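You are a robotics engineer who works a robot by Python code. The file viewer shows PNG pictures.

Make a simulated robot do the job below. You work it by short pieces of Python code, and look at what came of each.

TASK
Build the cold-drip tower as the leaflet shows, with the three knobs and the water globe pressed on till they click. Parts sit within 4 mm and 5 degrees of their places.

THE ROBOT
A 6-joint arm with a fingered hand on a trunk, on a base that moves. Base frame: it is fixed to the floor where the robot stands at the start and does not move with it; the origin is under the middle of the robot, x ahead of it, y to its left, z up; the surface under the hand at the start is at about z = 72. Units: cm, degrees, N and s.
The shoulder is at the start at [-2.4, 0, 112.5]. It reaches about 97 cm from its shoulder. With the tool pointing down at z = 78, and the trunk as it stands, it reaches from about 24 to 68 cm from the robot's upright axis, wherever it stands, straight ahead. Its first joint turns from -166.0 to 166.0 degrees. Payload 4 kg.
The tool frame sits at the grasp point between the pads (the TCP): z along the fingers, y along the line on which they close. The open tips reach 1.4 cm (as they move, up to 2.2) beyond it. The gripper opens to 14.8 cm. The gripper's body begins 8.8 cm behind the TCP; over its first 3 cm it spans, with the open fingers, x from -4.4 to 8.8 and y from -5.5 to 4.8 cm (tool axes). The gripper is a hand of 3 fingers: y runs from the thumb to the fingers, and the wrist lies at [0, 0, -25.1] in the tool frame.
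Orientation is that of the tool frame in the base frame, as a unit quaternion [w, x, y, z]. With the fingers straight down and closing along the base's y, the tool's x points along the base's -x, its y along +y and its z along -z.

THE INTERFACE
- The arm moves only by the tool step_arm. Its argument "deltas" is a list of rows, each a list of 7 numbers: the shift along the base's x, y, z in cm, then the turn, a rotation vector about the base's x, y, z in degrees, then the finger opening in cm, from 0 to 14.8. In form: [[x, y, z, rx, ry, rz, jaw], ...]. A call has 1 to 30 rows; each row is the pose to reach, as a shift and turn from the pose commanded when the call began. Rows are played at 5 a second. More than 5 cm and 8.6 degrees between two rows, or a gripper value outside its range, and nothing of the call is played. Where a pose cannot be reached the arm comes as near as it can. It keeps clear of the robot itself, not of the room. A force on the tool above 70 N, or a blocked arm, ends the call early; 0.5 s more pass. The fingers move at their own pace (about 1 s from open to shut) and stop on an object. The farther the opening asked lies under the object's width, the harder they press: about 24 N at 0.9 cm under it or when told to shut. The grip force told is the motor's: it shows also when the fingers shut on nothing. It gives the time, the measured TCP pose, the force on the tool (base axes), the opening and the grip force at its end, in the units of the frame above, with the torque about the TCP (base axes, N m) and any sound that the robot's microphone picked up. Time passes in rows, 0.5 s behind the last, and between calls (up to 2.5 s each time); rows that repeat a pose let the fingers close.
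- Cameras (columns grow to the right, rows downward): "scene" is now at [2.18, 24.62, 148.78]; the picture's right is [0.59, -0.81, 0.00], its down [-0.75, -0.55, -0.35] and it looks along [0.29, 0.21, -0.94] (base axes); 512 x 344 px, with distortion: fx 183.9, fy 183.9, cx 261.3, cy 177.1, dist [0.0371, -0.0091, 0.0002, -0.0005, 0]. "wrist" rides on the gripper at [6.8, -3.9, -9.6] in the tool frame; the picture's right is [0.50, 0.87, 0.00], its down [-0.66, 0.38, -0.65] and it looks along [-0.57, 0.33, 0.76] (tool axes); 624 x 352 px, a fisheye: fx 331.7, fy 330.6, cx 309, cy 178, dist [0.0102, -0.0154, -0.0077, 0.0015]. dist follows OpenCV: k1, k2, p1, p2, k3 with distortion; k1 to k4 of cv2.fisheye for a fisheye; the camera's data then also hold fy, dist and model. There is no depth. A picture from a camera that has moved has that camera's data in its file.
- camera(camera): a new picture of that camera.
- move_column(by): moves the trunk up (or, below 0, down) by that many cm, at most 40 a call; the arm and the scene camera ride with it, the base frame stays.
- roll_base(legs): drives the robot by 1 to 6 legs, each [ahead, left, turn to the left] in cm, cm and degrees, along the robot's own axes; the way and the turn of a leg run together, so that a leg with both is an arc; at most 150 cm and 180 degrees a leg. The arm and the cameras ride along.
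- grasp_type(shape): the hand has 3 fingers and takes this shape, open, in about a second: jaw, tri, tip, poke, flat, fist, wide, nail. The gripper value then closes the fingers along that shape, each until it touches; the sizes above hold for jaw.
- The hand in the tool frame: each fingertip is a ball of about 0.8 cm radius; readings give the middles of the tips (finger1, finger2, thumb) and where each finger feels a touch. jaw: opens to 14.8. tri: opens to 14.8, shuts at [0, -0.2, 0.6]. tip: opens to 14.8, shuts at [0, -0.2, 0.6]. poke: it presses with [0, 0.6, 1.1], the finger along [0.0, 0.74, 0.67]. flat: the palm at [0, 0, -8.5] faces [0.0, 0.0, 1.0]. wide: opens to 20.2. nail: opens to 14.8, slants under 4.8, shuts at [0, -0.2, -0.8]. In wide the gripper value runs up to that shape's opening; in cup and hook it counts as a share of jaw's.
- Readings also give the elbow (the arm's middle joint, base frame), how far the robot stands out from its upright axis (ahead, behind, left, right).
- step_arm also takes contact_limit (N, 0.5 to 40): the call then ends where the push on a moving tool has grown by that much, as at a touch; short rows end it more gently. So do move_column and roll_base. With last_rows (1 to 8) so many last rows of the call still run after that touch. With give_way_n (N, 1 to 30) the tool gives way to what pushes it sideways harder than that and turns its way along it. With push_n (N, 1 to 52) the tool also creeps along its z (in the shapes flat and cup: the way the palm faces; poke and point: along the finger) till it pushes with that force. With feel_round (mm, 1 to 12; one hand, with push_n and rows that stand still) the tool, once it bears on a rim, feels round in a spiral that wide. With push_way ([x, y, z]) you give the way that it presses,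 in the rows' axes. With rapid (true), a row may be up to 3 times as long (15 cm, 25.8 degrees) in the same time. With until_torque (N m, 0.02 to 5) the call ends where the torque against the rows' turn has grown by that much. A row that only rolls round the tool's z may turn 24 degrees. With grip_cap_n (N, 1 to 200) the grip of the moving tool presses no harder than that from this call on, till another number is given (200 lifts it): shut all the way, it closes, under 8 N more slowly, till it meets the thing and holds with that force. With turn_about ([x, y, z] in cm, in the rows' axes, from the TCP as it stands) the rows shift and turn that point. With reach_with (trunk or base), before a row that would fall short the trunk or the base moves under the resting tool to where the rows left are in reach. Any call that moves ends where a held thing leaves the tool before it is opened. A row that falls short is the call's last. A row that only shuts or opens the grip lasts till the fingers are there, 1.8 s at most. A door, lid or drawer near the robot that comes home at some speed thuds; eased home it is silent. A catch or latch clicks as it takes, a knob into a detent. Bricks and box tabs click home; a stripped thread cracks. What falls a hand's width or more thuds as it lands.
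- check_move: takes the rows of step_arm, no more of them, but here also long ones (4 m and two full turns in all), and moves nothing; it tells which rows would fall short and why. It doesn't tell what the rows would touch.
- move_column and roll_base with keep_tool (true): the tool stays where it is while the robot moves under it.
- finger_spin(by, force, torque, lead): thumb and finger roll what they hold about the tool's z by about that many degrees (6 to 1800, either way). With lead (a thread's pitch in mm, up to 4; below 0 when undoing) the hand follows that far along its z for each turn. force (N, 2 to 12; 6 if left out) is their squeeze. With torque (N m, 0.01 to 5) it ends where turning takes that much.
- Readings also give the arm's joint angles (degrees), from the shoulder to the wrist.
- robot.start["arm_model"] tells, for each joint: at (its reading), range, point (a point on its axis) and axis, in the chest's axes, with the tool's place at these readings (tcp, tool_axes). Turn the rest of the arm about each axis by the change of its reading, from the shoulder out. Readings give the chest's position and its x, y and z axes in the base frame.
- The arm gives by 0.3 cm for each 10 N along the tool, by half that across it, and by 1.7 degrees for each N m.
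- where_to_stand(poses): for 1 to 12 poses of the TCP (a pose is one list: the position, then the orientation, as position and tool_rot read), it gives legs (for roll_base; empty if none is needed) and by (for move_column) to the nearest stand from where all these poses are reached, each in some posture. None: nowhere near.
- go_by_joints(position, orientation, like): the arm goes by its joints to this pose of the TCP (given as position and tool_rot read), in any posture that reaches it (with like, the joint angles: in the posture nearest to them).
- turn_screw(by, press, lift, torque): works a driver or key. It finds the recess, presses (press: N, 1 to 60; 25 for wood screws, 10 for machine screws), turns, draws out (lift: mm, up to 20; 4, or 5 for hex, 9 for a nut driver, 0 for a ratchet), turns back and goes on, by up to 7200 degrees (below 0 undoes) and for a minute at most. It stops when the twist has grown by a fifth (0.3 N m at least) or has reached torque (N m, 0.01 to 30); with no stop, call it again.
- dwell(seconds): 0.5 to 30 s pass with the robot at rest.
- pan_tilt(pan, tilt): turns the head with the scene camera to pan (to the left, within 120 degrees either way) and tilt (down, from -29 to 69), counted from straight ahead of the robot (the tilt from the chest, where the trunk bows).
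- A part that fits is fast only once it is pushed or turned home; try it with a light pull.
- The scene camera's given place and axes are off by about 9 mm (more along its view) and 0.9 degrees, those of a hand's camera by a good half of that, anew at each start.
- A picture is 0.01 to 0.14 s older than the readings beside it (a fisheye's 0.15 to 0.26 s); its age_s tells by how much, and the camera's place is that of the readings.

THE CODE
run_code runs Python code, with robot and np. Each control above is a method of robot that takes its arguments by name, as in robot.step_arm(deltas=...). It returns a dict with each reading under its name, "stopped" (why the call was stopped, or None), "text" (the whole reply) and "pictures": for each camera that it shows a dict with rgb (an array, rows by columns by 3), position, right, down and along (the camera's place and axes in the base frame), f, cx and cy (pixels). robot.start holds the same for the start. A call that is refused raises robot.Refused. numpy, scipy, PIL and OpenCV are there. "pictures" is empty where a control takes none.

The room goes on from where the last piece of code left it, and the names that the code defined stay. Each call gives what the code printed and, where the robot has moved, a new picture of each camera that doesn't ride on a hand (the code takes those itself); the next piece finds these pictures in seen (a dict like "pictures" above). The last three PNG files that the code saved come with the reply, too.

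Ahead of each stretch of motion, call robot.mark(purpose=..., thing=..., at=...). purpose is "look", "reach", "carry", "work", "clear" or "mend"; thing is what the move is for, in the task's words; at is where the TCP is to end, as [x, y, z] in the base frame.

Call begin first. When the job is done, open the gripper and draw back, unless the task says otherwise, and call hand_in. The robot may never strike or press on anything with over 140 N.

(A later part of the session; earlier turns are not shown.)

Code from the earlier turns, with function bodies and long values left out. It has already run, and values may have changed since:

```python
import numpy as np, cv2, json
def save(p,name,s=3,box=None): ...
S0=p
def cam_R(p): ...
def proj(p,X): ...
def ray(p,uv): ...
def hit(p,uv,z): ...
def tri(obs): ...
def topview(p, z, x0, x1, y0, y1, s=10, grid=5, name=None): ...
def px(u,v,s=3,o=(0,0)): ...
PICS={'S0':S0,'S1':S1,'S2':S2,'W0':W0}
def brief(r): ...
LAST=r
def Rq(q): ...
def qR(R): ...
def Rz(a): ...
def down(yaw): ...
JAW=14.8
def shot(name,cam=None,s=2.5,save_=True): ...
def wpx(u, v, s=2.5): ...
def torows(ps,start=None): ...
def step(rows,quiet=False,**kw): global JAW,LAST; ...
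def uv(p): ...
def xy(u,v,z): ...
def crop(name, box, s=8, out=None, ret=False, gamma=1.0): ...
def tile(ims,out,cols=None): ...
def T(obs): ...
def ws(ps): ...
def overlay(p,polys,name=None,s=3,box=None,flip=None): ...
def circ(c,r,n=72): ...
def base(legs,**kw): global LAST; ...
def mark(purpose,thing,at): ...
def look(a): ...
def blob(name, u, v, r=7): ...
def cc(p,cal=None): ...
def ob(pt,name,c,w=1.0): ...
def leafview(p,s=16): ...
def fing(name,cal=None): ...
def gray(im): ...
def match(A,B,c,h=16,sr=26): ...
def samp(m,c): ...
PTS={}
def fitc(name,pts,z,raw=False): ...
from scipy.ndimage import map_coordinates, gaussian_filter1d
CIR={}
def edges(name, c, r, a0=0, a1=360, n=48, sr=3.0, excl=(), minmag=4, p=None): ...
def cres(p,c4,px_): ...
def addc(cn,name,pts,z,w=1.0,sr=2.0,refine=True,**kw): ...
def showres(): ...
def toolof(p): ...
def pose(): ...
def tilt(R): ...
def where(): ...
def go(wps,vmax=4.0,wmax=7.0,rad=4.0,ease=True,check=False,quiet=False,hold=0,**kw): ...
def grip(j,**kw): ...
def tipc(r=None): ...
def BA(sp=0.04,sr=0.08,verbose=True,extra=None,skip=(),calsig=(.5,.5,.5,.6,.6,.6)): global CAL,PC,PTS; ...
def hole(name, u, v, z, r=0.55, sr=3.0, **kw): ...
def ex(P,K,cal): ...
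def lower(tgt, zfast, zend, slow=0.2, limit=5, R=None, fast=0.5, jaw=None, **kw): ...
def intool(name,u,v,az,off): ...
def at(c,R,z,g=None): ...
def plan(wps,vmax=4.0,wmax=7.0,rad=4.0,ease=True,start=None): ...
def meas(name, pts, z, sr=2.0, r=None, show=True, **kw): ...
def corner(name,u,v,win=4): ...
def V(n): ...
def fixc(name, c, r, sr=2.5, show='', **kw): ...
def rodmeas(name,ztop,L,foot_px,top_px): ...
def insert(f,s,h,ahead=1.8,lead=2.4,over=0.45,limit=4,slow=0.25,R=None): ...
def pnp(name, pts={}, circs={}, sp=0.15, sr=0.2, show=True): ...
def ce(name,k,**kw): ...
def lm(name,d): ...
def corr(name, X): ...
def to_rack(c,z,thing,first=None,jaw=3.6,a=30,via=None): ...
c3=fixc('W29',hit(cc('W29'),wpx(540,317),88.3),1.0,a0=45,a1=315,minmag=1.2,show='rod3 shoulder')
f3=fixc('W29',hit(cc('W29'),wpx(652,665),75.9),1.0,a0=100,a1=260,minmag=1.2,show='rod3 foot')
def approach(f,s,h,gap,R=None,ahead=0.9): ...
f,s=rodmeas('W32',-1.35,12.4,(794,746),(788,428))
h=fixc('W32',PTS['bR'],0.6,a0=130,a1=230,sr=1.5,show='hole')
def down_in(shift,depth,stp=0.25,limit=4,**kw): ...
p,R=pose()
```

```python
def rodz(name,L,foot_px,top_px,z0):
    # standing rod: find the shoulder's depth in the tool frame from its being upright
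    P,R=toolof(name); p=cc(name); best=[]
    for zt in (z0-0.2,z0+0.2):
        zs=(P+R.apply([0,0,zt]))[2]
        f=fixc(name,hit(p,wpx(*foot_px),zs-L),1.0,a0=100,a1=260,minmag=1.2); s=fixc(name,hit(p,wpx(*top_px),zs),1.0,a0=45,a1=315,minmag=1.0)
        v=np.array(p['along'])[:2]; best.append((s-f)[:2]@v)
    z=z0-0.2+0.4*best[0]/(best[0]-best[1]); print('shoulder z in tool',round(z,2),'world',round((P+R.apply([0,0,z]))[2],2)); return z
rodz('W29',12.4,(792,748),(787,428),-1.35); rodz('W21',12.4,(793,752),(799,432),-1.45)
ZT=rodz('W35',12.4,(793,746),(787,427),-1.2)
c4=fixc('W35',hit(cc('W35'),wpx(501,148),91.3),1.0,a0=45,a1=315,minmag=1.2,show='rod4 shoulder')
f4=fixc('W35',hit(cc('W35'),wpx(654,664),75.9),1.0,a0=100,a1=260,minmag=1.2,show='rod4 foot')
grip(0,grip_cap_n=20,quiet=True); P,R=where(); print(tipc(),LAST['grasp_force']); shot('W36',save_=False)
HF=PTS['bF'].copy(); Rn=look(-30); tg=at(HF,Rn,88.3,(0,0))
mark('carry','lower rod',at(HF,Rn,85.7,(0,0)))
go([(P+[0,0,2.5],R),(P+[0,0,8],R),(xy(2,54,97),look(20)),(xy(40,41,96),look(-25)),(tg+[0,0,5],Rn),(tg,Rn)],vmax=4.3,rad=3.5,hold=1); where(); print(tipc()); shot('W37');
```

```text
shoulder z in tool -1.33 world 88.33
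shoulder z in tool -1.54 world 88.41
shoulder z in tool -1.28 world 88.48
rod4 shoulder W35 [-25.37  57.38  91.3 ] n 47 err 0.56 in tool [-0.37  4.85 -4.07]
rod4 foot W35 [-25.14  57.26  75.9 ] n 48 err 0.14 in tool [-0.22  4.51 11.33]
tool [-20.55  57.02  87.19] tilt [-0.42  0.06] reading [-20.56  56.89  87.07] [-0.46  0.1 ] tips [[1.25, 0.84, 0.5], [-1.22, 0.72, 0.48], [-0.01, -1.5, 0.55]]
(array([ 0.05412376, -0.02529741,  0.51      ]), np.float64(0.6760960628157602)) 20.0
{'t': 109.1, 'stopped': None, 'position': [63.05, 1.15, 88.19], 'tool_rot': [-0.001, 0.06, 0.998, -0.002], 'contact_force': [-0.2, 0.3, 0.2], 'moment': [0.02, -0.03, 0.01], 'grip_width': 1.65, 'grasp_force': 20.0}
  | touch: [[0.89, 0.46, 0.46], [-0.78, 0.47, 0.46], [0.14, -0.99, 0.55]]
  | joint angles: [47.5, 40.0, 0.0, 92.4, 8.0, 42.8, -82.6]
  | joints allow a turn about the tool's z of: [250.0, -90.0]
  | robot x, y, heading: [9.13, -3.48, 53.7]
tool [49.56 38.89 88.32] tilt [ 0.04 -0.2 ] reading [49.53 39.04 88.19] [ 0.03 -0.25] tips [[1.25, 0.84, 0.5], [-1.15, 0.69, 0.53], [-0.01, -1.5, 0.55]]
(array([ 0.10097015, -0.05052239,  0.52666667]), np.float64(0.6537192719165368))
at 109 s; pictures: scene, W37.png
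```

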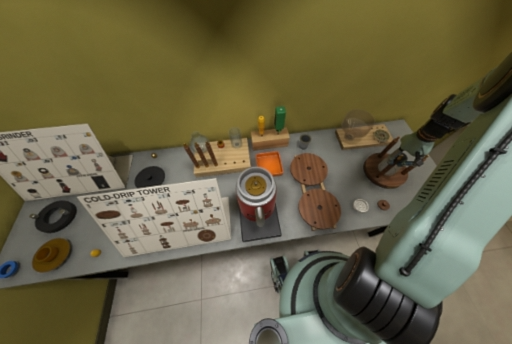

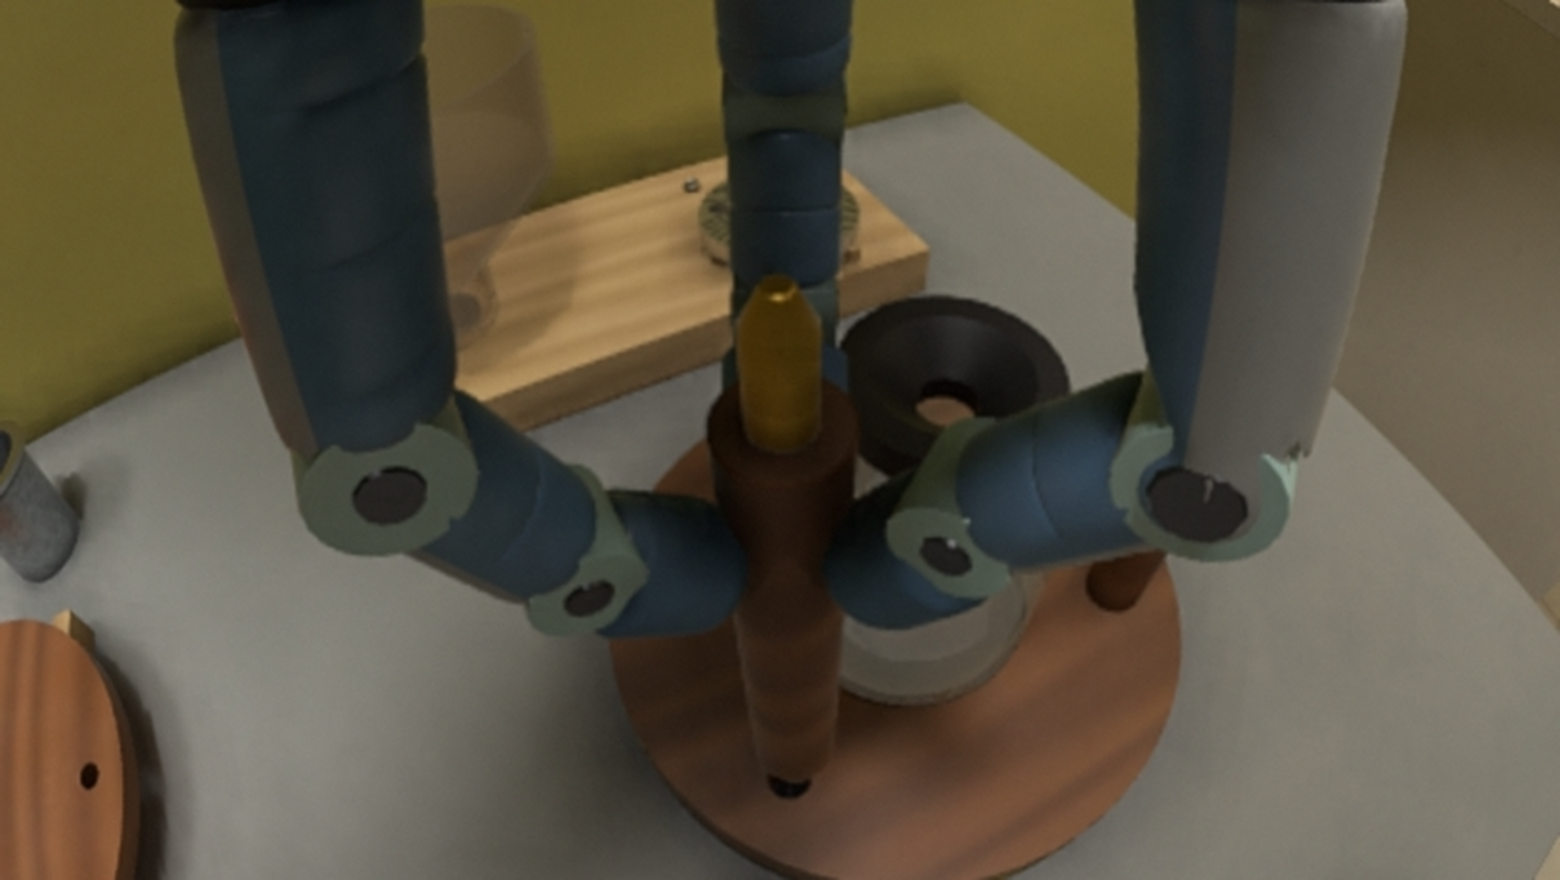

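```python
def rodfit(name,f,s,t0=0.45,t1=0.98,arc=(120,240),verbose=True,r=1.0):
    # refine the foot: side outlines give the sideways place, the near arc the distance
    p=cc(name); im=p['rgb'].astype(float); o=p['position']
    v=np.array(f-o); v[2]=0; v/=np.linalg.norm(v); l=np.array([v[1],-v[0],0])
    def sil(ff,sg):
        t=np.linspace(t0,t1,40)[:,None]; C=s+(ff-s)*t; ax=(ff-s)/np.linalg.norm(ff-s)
        w=C-o; w=w-(w@ax)[:,None]*ax; D=np.linalg.norm(w,axis=1)[:,None]; w/=D; n=np.cross(ax,w); n*=np.sign(n@l)[:,None]*sg
        return proj(p,C+r*(n*np.sqrt(1-(r/D)**2)-w*r/D))
    def sam(q): return np.stack([map_coordinates(im[...,k],[q[:,1],q[:,0]],order=1) for k in range(3)],1)
    ds=np.arange(-0.4,0.401,0.01); sc=[]
    for d in ds:
        e=0
        for sg in(1,-1):
            q=sil(f+l*d,sg); e+=np.sqrt(np.linalg.norm(sam(q+[0.8,0])-sam(q-[0.8,0]),axis=1)).mean()
        sc.append(e)
    dl=ds[np.argmax(gaussian_filter1d(np.array(sc),2))]; f=f+l*dl
    a=np.arctan2(v[1],v[0])+np.radians(np.linspace(*arc,30)); E=np.stack([np.cos(a),np.sin(a),0*a],1); sc=[]
    for d in ds:
        sc.append(np.linalg.norm(sam(proj(p,f+v*d+(r+0.05)*E))-sam(proj(p,f+v*d+(r-0.05)*E)),axis=1).mean())
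    dv=ds[np.argmax(gaussian_filter1d(np.array(sc),2))]; f=f+v*dv
    if verbose: P,R=toolof(name); print('refined foot',uv(f),'moved',round(dl,2),round(dv,2),'in tool',np.round(R.inv().apply(f-P),2))
    return f
f,s=rodmeas('W37',ZT,12.4,(795,742),(783,432)); f=rodfit('W37',f,s,arc=(150,210))
h=fixc('W37',PTS['bF'],0.6,a0=115,a1=245,sr=2,show='hole')
pb=pnp('W37',{**lm('W37',{'hb4':(929,249),'hb5':(927,286)}),'h':(PTS['bF'],proj(cc('W37'),h)[0],1),'fC':(PTS['fC'],blob('W37',89,775,8),1)},{'b':ce('W37','base',n=180,excl=[(500,400,1300,600),(500,400,850,645)])})
overlay(cc('W37'),[(circ(f,1),(0,255,0)),(circ(h,.6),(255,255,0))],'a.png',12,(720,660,880,830));
```

```text
foot W37 [49.66 38.85 77.2 ] n 46 err 0.43 in tool [-0.08 -0.05 11.12]
shoulder W37 [49.51 38.91 89.6 ] n 47 err 0.65 in tool [ 0.03  0.04 -1.28]
lean of foot (u,v) deg [ 0.7  -0.31]
refined foot [49.48 38.49 77.2 ] moved 0.02 -0.4 in tool [ 0.26 -0.26 11.12]
hole W37 [49.5  38.77 74.63] n 48 err 0.05 in tool [ 0.1  -0.02 13.69]
pnp W37 [-0.04  0.12  0.11 -0.15 -0.06 -0.04] rms 0.39 tool [49.65 38.99 88.29]
at 109 s; pictures: a.png
```

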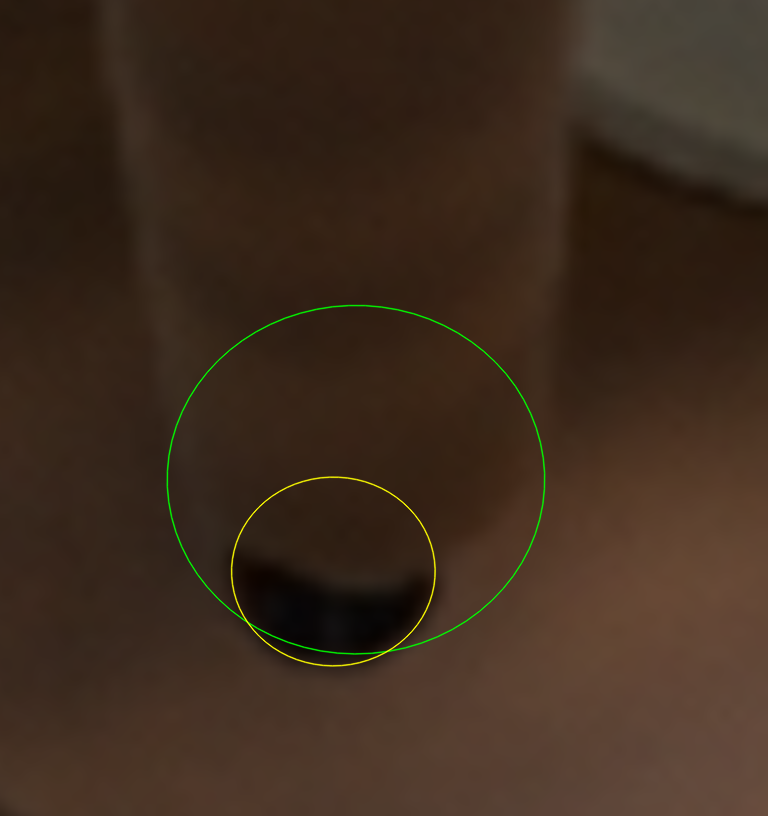

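```python
down_in(xy(-0.17,-0.03,0),3.2); shot('W38');
```

```text
tool [49.44 38.91 85.67] tilt [ 0.05 -0.16] reading [49.37 38.92 85.57] [ 0.13 -0.19] tips [[1.25, 0.84, 0.5], [-1.15, 0.7, 0.57], [-0.01, -1.5, 0.55]]
sank 2.64 stopped [0.0, 0.2, 2.0] 1.65 20.1 []
at 112 s; pictures: scene, W38.png
```

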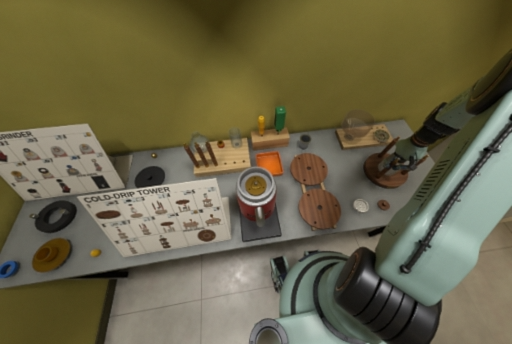

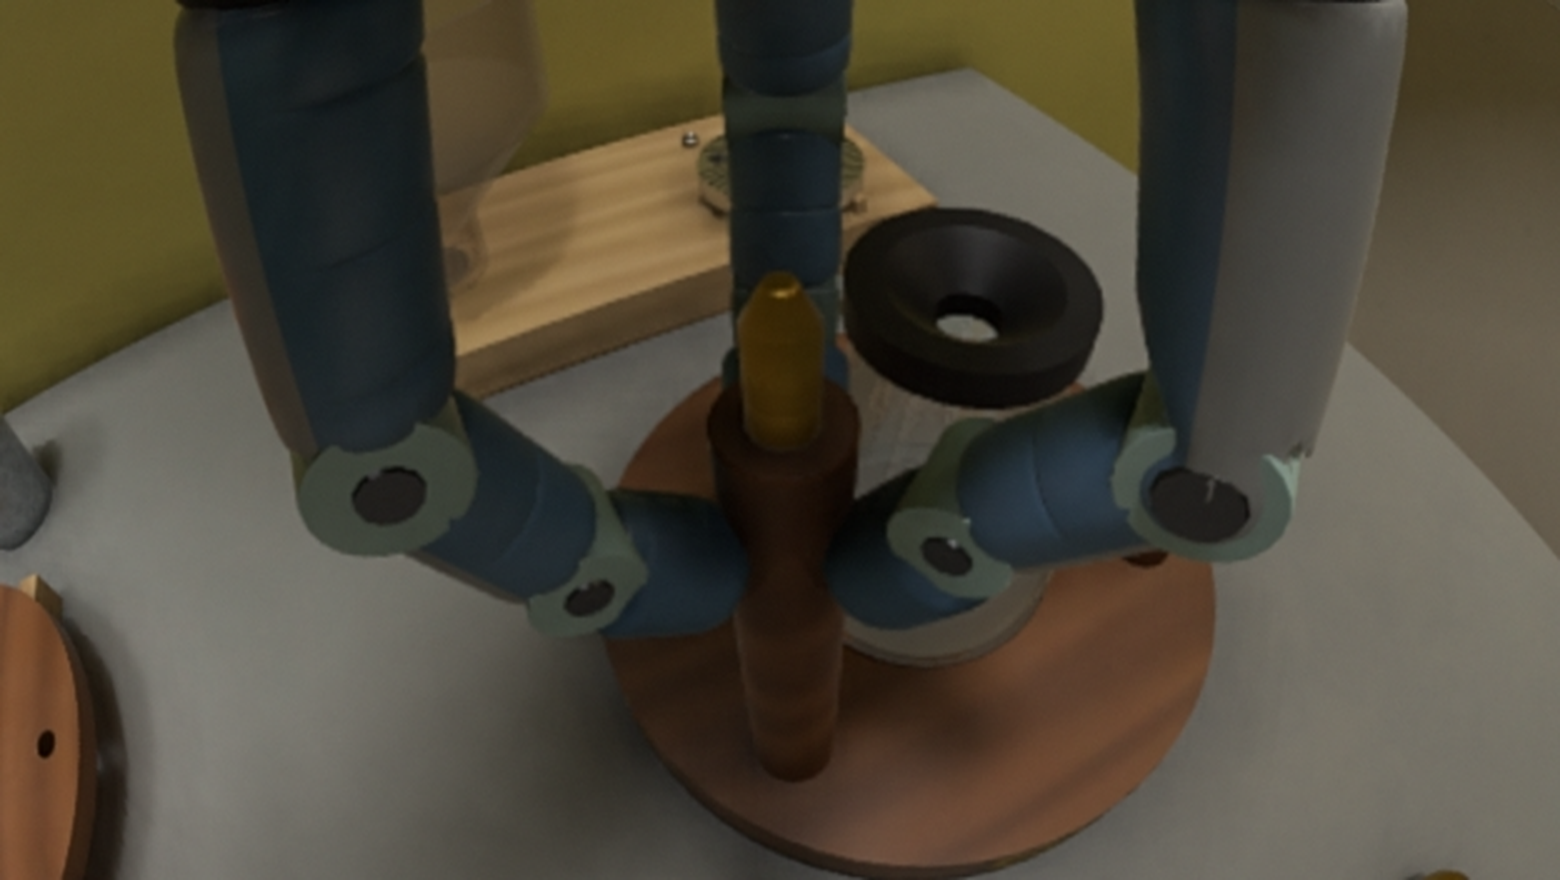

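```python
p,R=pose()
mark('clear','lower rod',p+[0,0,9])
grip(3.6,quiet=True)
go([(p+[0,0,5],R,3.8),(p+xy(-1,-0.5,11),look(-25),7)],hold=1,quiet=True); shot('W39'); shot('S39',save_=False)
a=topview(PICS['S39'],75,*[20,60],*[-3,41],s=22,grid=0); b=topview(S0,75,20,60,-3,41,s=22,grid=0)
tile([a,b],'a.png')
tile([crop('W3',(1060,320,1140,370),20),crop('W4',(830,45,910,95),20),crop('W3',(930,410,1090,490),10),crop('W4',(690,130,850,210),10)],'b.png',2)
```

```text
at 115 s; pictures: scene, W39.png, a.png, b.png
```

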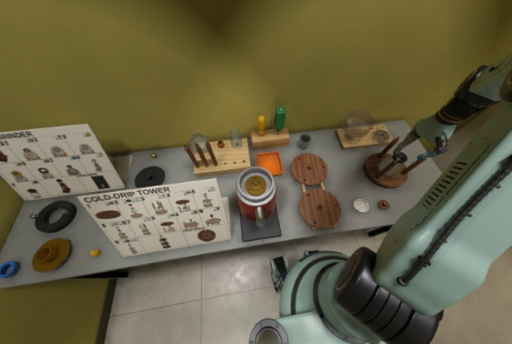

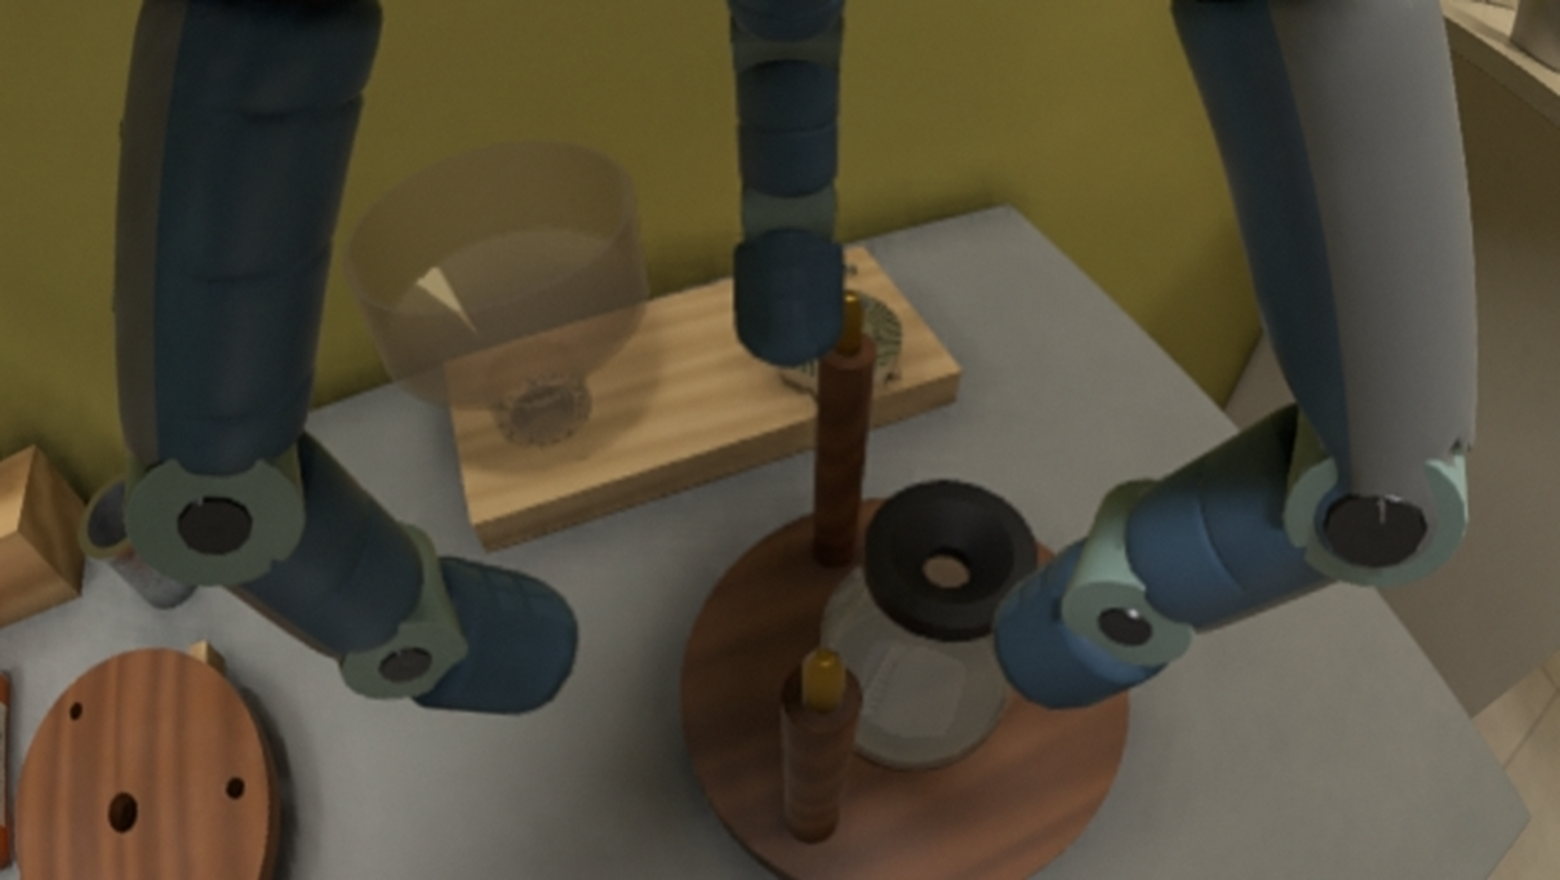

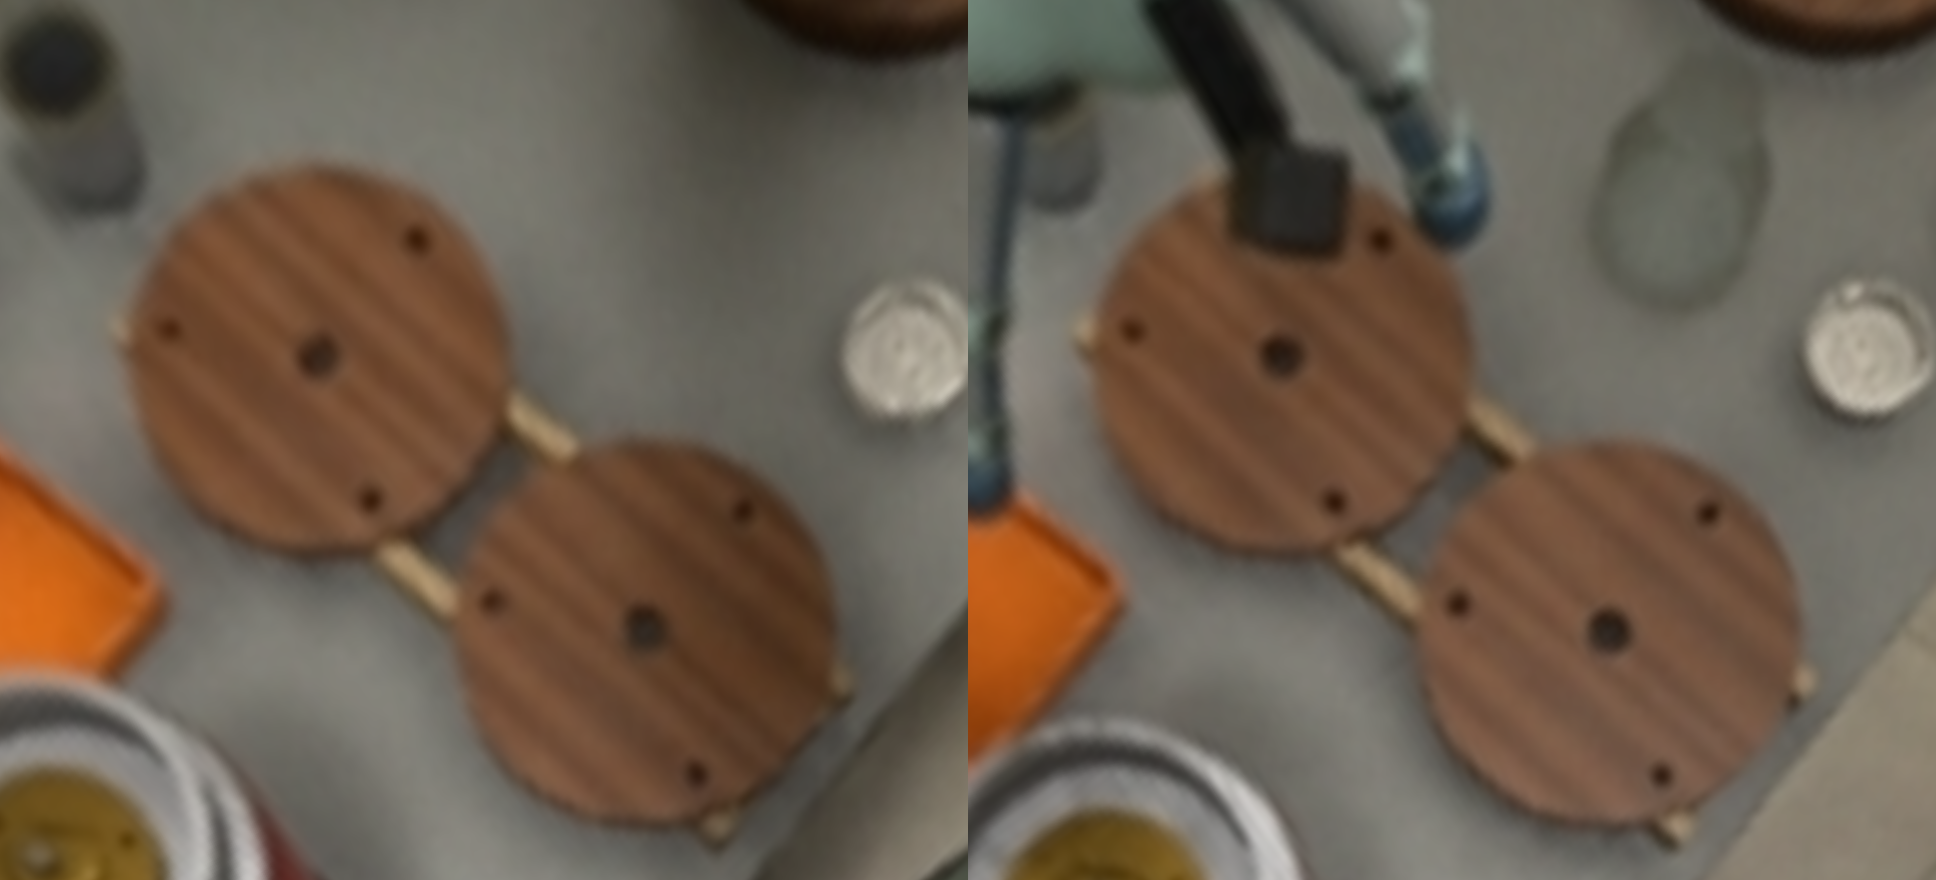

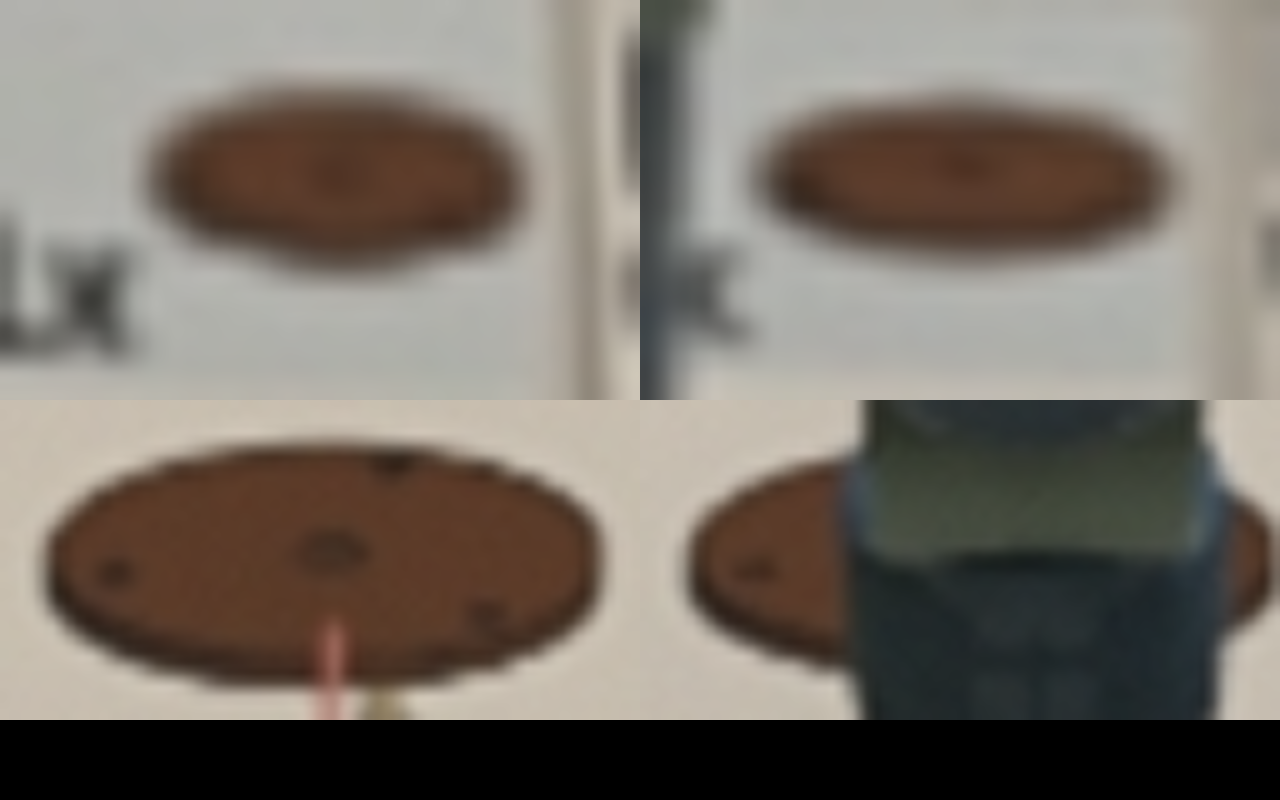

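```python
p39=pnp('W39',{**lm('W39',{'hb1':(473,523),'hb2':(487,550),'hb4':(961,369),'hb5':(956,402)}),'fC':(PTS['fC'],blob('W39',235,788,8),1),'fA':(PTS['fA'],blob('W39',76,711,7),1)},{'b':ce('W39','base',n=180,excl=[(810,400,1200,712)])})
sB=corr('W39',fixc('W39',hit(cc('W39'),wpx(848,348),87.0),1.0,a0=45,a1=315,minmag=1.2,excl=[(700,200,845,365)]))
sF=corr('W39',fixc('W39',hit(cc('W39'),wpx(822,697),87.0),1.0,a0=45,a1=315,minmag=1.2))
p34=pnp('W34',lm('W34',{'hb1':(176,620),'hb2':(205,647),'hb4':(699,415),'hb5':(703,451),'hb7':(614,273),'sc3':(592,302),'bu1':(586,345),'bu2':(562,419)}),{'b':ce('W34','base',n=180,excl=[(390,400,690,700),(740,600,845,700)])})
sR=corr('W34',fixc('W34',hit(cc('W34'),wpx(792,676),87.0),1.0,a0=45,a1=315,minmag=1.2))
print(uv(sB),uv(sF),uv(sR),uv(PTS['bB']),uv(PTS['bF']),uv(PTS['bR']))
for n,q in [('W39',(945,545)),('W38',(973,288))]:
    pass
meas('W38',[(845,280),(880,228),(965,208),(1060,240),(1102,305),(1060,360),(985,373),(890,345)],84.4,r=2.73,a0=-95,a1=95)
meas('W39',[(865,545),(890,497),(945,480),(1010,503),(1037,555),(950,620),(890,600)],84.4,r=2.73,a0=-95,a1=95,excl=[(990,530,1200,700)])
for q in [(743,760),(931,760),(766,463),(921,467)]: print('rail',uv(hit(V('W6'),wpx(*q),73.8)))
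FAR=CIR['far']['x'].copy(); print(uv(FAR[:3]),FAR[3])
mark('reach','shelf',np.r_[FAR[:2],74.3])
r=robot.grasp_type(shape='wide'); LAST=r; JAW=20.2; brief(r); print(r['fingertips'])
go([(xy(32,44,95),look(-5),19),(np.r_[FAR[:2],86],look(10),18.0)],hold=1,rad=6); where(); shot('W40');
```

```text
pnp W39 [-0.07  0.08 -0.02 -0.09  0.05 -0.03] rms 0.3 tool [48.53 38.45 96.78]
pnp W34 [-0.05  0.04 -0.06  0.14  0.02  0.06] rms 0.24 tool [61.93 38.91 93.51]
[55.85 49.67 87.04] [49.61 38.87 87.06] [61.97 38.83 87.09] [55.81 49.63 74.64] [49.56 38.84 74.63] [62.04 38.83 74.64]
circle W38 [55.79 42.3  84.63] r 2.73 n 48 err 0.19 in tool [-7.2  -0.27  1.04]
circle W39 [55.74 42.33 84.83] r 2.73 n 38 err 0.1 in tool [-8.19 -1.02 11.9 ]
rail [14.26 38.91 73.8 ]
rail [23.36 38.8  73.8 ]
rail [14.95 57.57 73.8 ]
rail [24.36 57.22 73.8 ]
[19.24 48.5  74.99] 8.978305799690176
{'t': 116.2, 'stopped': None, 'position': [61.89, 1.24, 96.73], 'tool_rot': [0.0, 0.02, 1.0, 0.0], 'contact_force': [1.0, -0.4, -0.1], 'moment': [-0.03, -0.01, 0.01], 'grip_width': 16.75, 'grasp_force': 0.1}
  | joint angles: [47.9, 30.6, 0.0, 93.5, 7.2, 50.9, -86.5]
  | robot x, y, heading: [9.12, -3.48, 53.7]
[[9.41, 5.49, -1.09], [-9.44, 5.38, -1.04], [-0.01, -10.16, -0.66]]
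{'t': 119.4, 'stopped': None, 'position': [44.57, 26.83, 85.81], 'tool_rot': [0.0, -0.279, 0.96, -0.001], 'contact_force': [0.3, 0.0, 0.1], 'moment': [-0.01, 0.0, 0.01], 'grip_width': 17.95, 'grasp_force': 0.0}
  | joint angles: [12.3, 33.5, 0.0, 107.5, 2.7, 31.8, -83.4]
  | joints allow a turn about the tool's z of: [250.0, -90.0]
  | robot x, y, heading: [9.12, -3.48, 53.7]
tool [19.31 48.58 85.88] tilt [ 0.25 -0.32] reading [19.28 48.32 85.81] [ 0.09 -0.07] tips [[8.51, 4.97, -0.48], [-8.52, 4.84, -0.39], [-0.03, -9.84, -0.5]]
at 119 s; pictures: scene, W40.png
```

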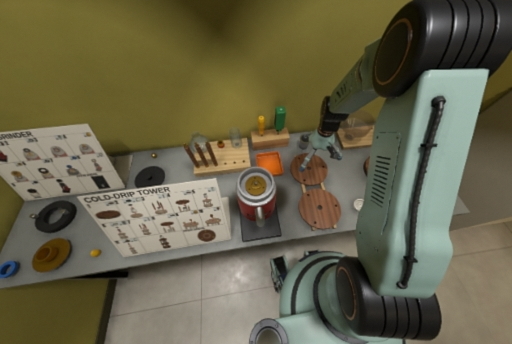

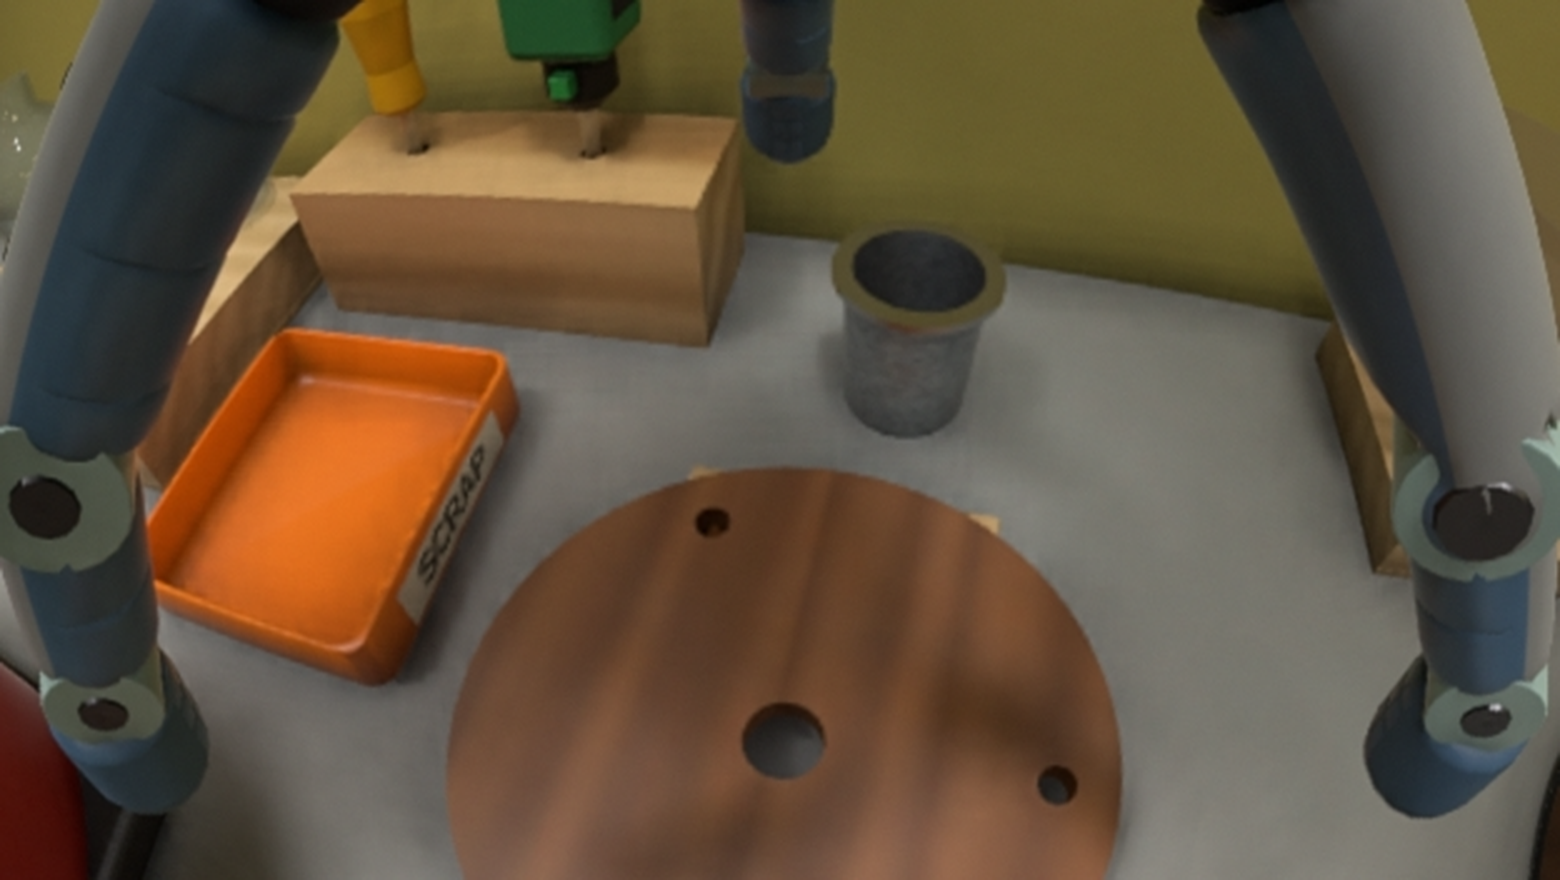

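```python
ob('fA','W40',hole('W40',712,522,75),2); ob('fC','W40',hole('W40',1057,785,75),2); ob('fO','W40',hole('W40',783,741,75,r=1.05),2)
addc('far','W40',[(445,780),(480,635),(600,517),(790,467),(970,515),(1085,630),(1123,780),(1108,878),(460,878)],75,n=72)
for pt,l in {'tb1':[('W40',290,194)],'tb2':[('W40',696,209)],'tb5':[('W40',338,307)],'tb6':[('W40',708,346)],'tb3':[('W40',365,115)],'tb4':[('W40',738,118)],'hb2':[('W40',1374,572)],'hb6':[('W40',1315,357)]}.items():
    for n,u,v in l: ob(pt,n,wpx(u,v),0.7)
addc('bas','W40',[(832,268),(850,235),(915,224),(985,240),(1005,280),(980,314),(920,325),(860,307)],77.9,minmag=2)
CIR['bas']['obs'].pop('W6',None)
ob('fC','W39',blob('W39',235,788,8),1); ob('fA','W39',blob('W39',76,711,7),1); ob('fC','W37',blob('W37',89,775,8),1)
for n,d in {'W39':{'hb1':(473,523),'hb2':(487,550),'hb4':(961,369),'hb5':(956,402)},'W37':{'hb4':(929,249),'hb5':(927,286)},'W34':{'hb1':(176,620),'hb2':(205,647),'hb4':(699,415),'hb5':(703,451),'hb7':(614,273),'sc3':(592,302),'bu1':(586,345),'bu2':(562,419)}}.items():
    for k,q in d.items(): ob(k,n,wpx(*q),0.8)
CIR['base']['obs']['W39']=ce('W39','base',n=90,excl=[(810,400,1200,712)])[1:]
CIR['base']['obs']['W37']=ce('W37','base',n=90,excl=[(500,400,1300,600),(500,400,850,645)],a0=-100,a1=100)[1:] if False else ce('W37','base',n=90,excl=[(500,400,1300,600),(500,400,850,645),(600,740,1100,880)])[1:]
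CIR['base']['obs']['W34']=ce('W34','base',n=90,excl=[(390,400,690,700),(740,600,845,700)])[1:]
BA(extra=ex,sp=0.08,sr=0.12)
for k in ('bB','bF','bR','hb1','hb2','fA','fB','fC','fO','tb5','tb6'): print(k,uv(PTS[k]))
F=CIR['far']['x']
tile([overlay(V('W6'),[(circ(F[:3]-[0,0,dz],F[3]),c) for dz,c in[(0,(255,0,0)),(1.2,(0,255,0))]],None,8,(700,680,1000,830)),overlay(V('W37'),[(circ(F[:3]-[0,0,dz],F[3]),c) for dz,c in[(0,(255,0,0)),(1.2,(0,255,0))]],None,6,(0,590,200,880))],'a.png')
```

```text
hole W40 [15.89 54.93 75.  ] 0.514 32 0.13
hole W40 [26.32 48.25 75.  ] 0.532 32 0.06
hole W40 [19.18 48.58 75.  ] 1.058 32 0.08
far W40 [19.17 48.57 75.  ] 8.93 46 0.13
bas W40 [21.12 64.43 77.9 ] 3.05 40 0.42
CAL [-0.088  0.347  0.523  0.119 -0.471 -0.138] +- [0.061 0.265 0.301 0.085 0.102 0.085] cost 87.9
W2 26 rms 0.05 [-0.11  0.02 -0.36  0.36  0.93 -0.4 ]
W3 26 rms 0.14 [-0.04 -0.03 -0.06 -0.08  0.13  0.22]
W4 26 rms 0.11 [ 0.07  0.    0.08  0.03 -0.05 -0.12]
W5 105 rms 0.37 [ 0.08 -0.   -0.28 -0.05 -0.12  0.19]
W6 134 rms 0.38 [ 0.2  -0.01 -0.08  0.16 -0.35  0.05]
W7 160 rms 0.25 [ 0.09 -0.02 -0.13  0.12 -0.31  0.33]
W8 90 rms 0.28 [ 0.01  0.04  0.1   0.03  0.01 -0.03]
W10 42 rms 0.32 [ 0.   -0.1  -0.04  0.03 -0.01  0.01]
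W11 83 rms 0.22 [ 0.06 -0.02  0.04 -0.06 -0.14 -0.08]
W12 80 rms 0.28 [ 0.05  0.08 -0.04 -0.04 -0.05  0.01]
W13 173 rms 0.19 [-0.04 -0.17  0.26 -0.02  0.01  0.01]
W14 79 rms 0.29 [ 0.01  0.12 -0.03  0.01  0.01 -0.01]
W16 6 rms 0.37 [ 0.    0.08 -0.02  0.01 -0.01  0.07]
W17 42 rms 0.19 [-0.06  0.05  0.    0.08  0.05 -0.05]
W18 47 rms 0.23 [-0.05 -0.07  0.04 -0.03  0.02  0.06]
W19 20 rms 0.34 [ 0.01  0.01  0.01  0.01  0.04 -0.12]
W20 20 rms 0.37 [-0.02 -0.02  0.01 -0.03  0.02 -0.04]
W34 42 rms 0.43 [-0.02  0.03 -0.03  0.08  0.    0.05]
W37 28 rms 0.73 [-0.   -0.    0.08 -0.05 -0.02 -0.04]
W39 53 rms 0.65 [-0.04  0.03  0.   -0.01  0.04  0.01]
W40 108 rms 0.34 [-0.05 -0.03 -0.06 -0.    0.01  0.03]
base [55.76 42.4  74.71] 9.49 +- [0.06 0.07 0.4  0.02]
far [19.23 48.52 74.99] 8.98 +- [0.07 0.08 0.4  0.03]
lid [47.   25.91 73.41] 2.39 +- [0.09 0.1  0.42 0.02]
rec [55.77 42.37 74.72] 4.01 +- [0.07 0.07 0.4  0.02]
frim [55.92 42.44 83.5 ] 2.61 +- [0.07 0.07 0.4  0.02]
fun [32.84 64.38 73.72] 2.77 +- [0.08 0.08 0.4  0.02]
bas [21.2  64.   78.23] 3.0 +- [0.08 0.09 0.4  0.02]
bB [55.79 49.59 74.71]
bF [49.52 38.83 74.71]
bR [61.98 38.79 74.71]
hb1 [40.54 58.09 74.56]
hb2 [40.57 58.04 72.1 ]
fA [15.95 54.91 74.99]
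fB [15.35 42.48 74.99]
fC [26.41 48.19 74.99]
fO [19.24 48.51 75.06]
tb5 [-5.87 65.56 72.11]
tb6 [13.19 65.28 72.34]
at 119 s; pictures: a.png
```

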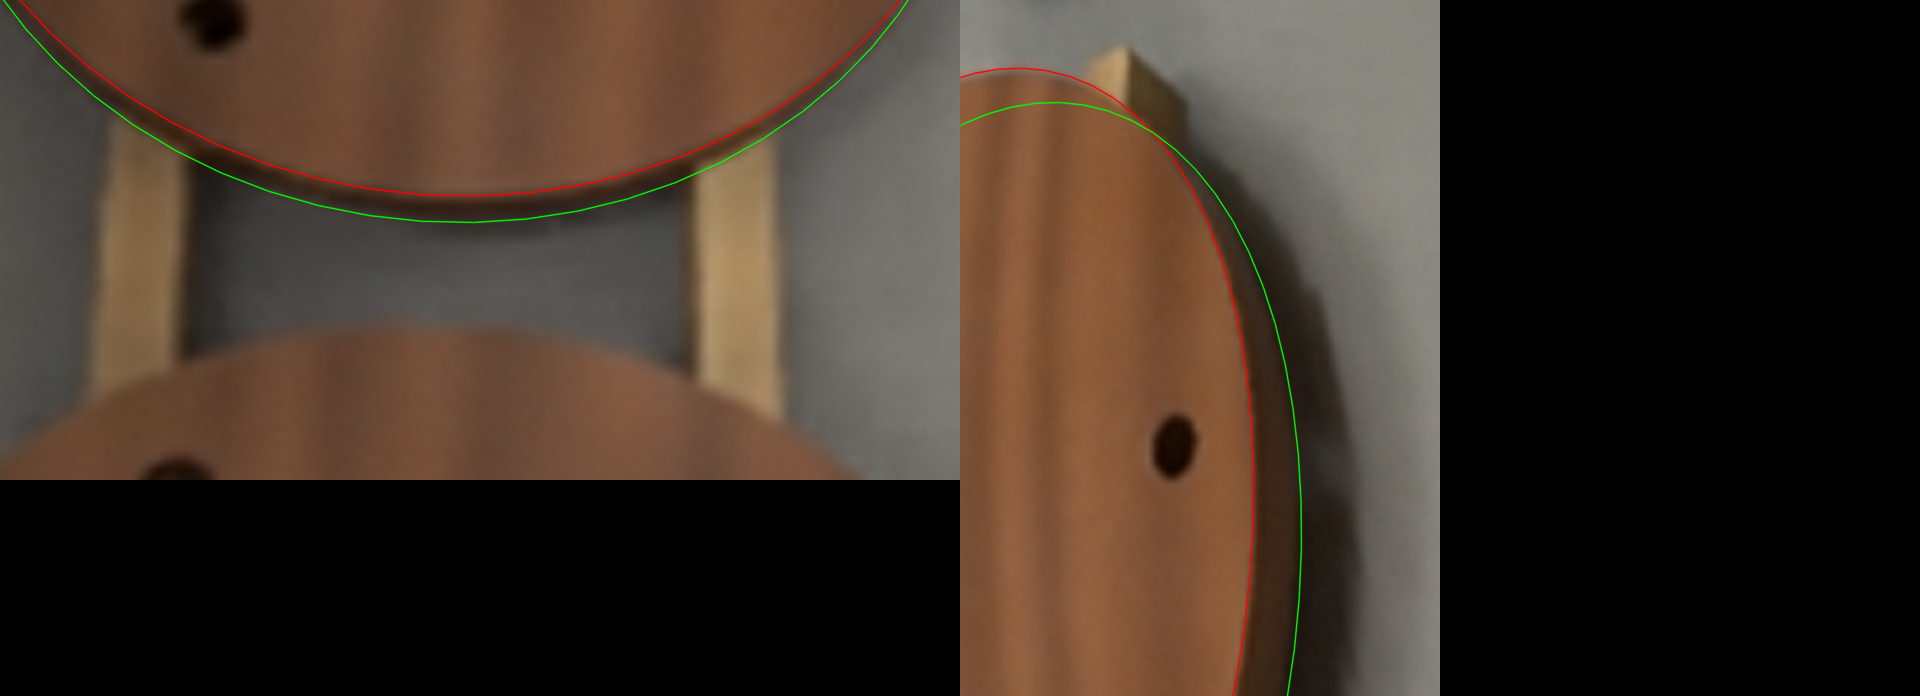

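```python
R=look(10); F=CIR['far']['x']; tg=at(F,R,74.1,(0,-0.1))
mark('reach','shelf',tg)
go([(tg+[0,0,7],R,20.2),(tg,R,20.2)],vmax=2.5,hold=1); where(); shot('W41',save_=True)
```

```text
{'t': 121.5, 'stopped': None, 'position': [44.5, 27.02, 73.94], 'tool_rot': [0.0, -0.284, 0.959, 0.004], 'contact_force': [-0.5, -0.3, 0.2], 'moment': [0.01, -0.01, 0.0], 'grip_width': 20.2, 'grasp_force': 0.0}
  | joint angles: [11.9, 48.6, 0.0, 104.2, 5.7, 19.6, -86.5]
  | joints allow a turn about the tool's z of: [260.0, -80.0]
  | robot x, y, heading: [9.12, -3.48, 53.7]
tool [19.04 48.52 74.07] tilt [-0.21  0.27] reading [19.11 48.43 73.94] [-0.37  0.27] tips [[9.53, 5.45, -1.17], [-9.58, 5.59, -1.21], [-0.01, -10.87, -1.27]]
at 122 s; pictures: scene, W41.png
```

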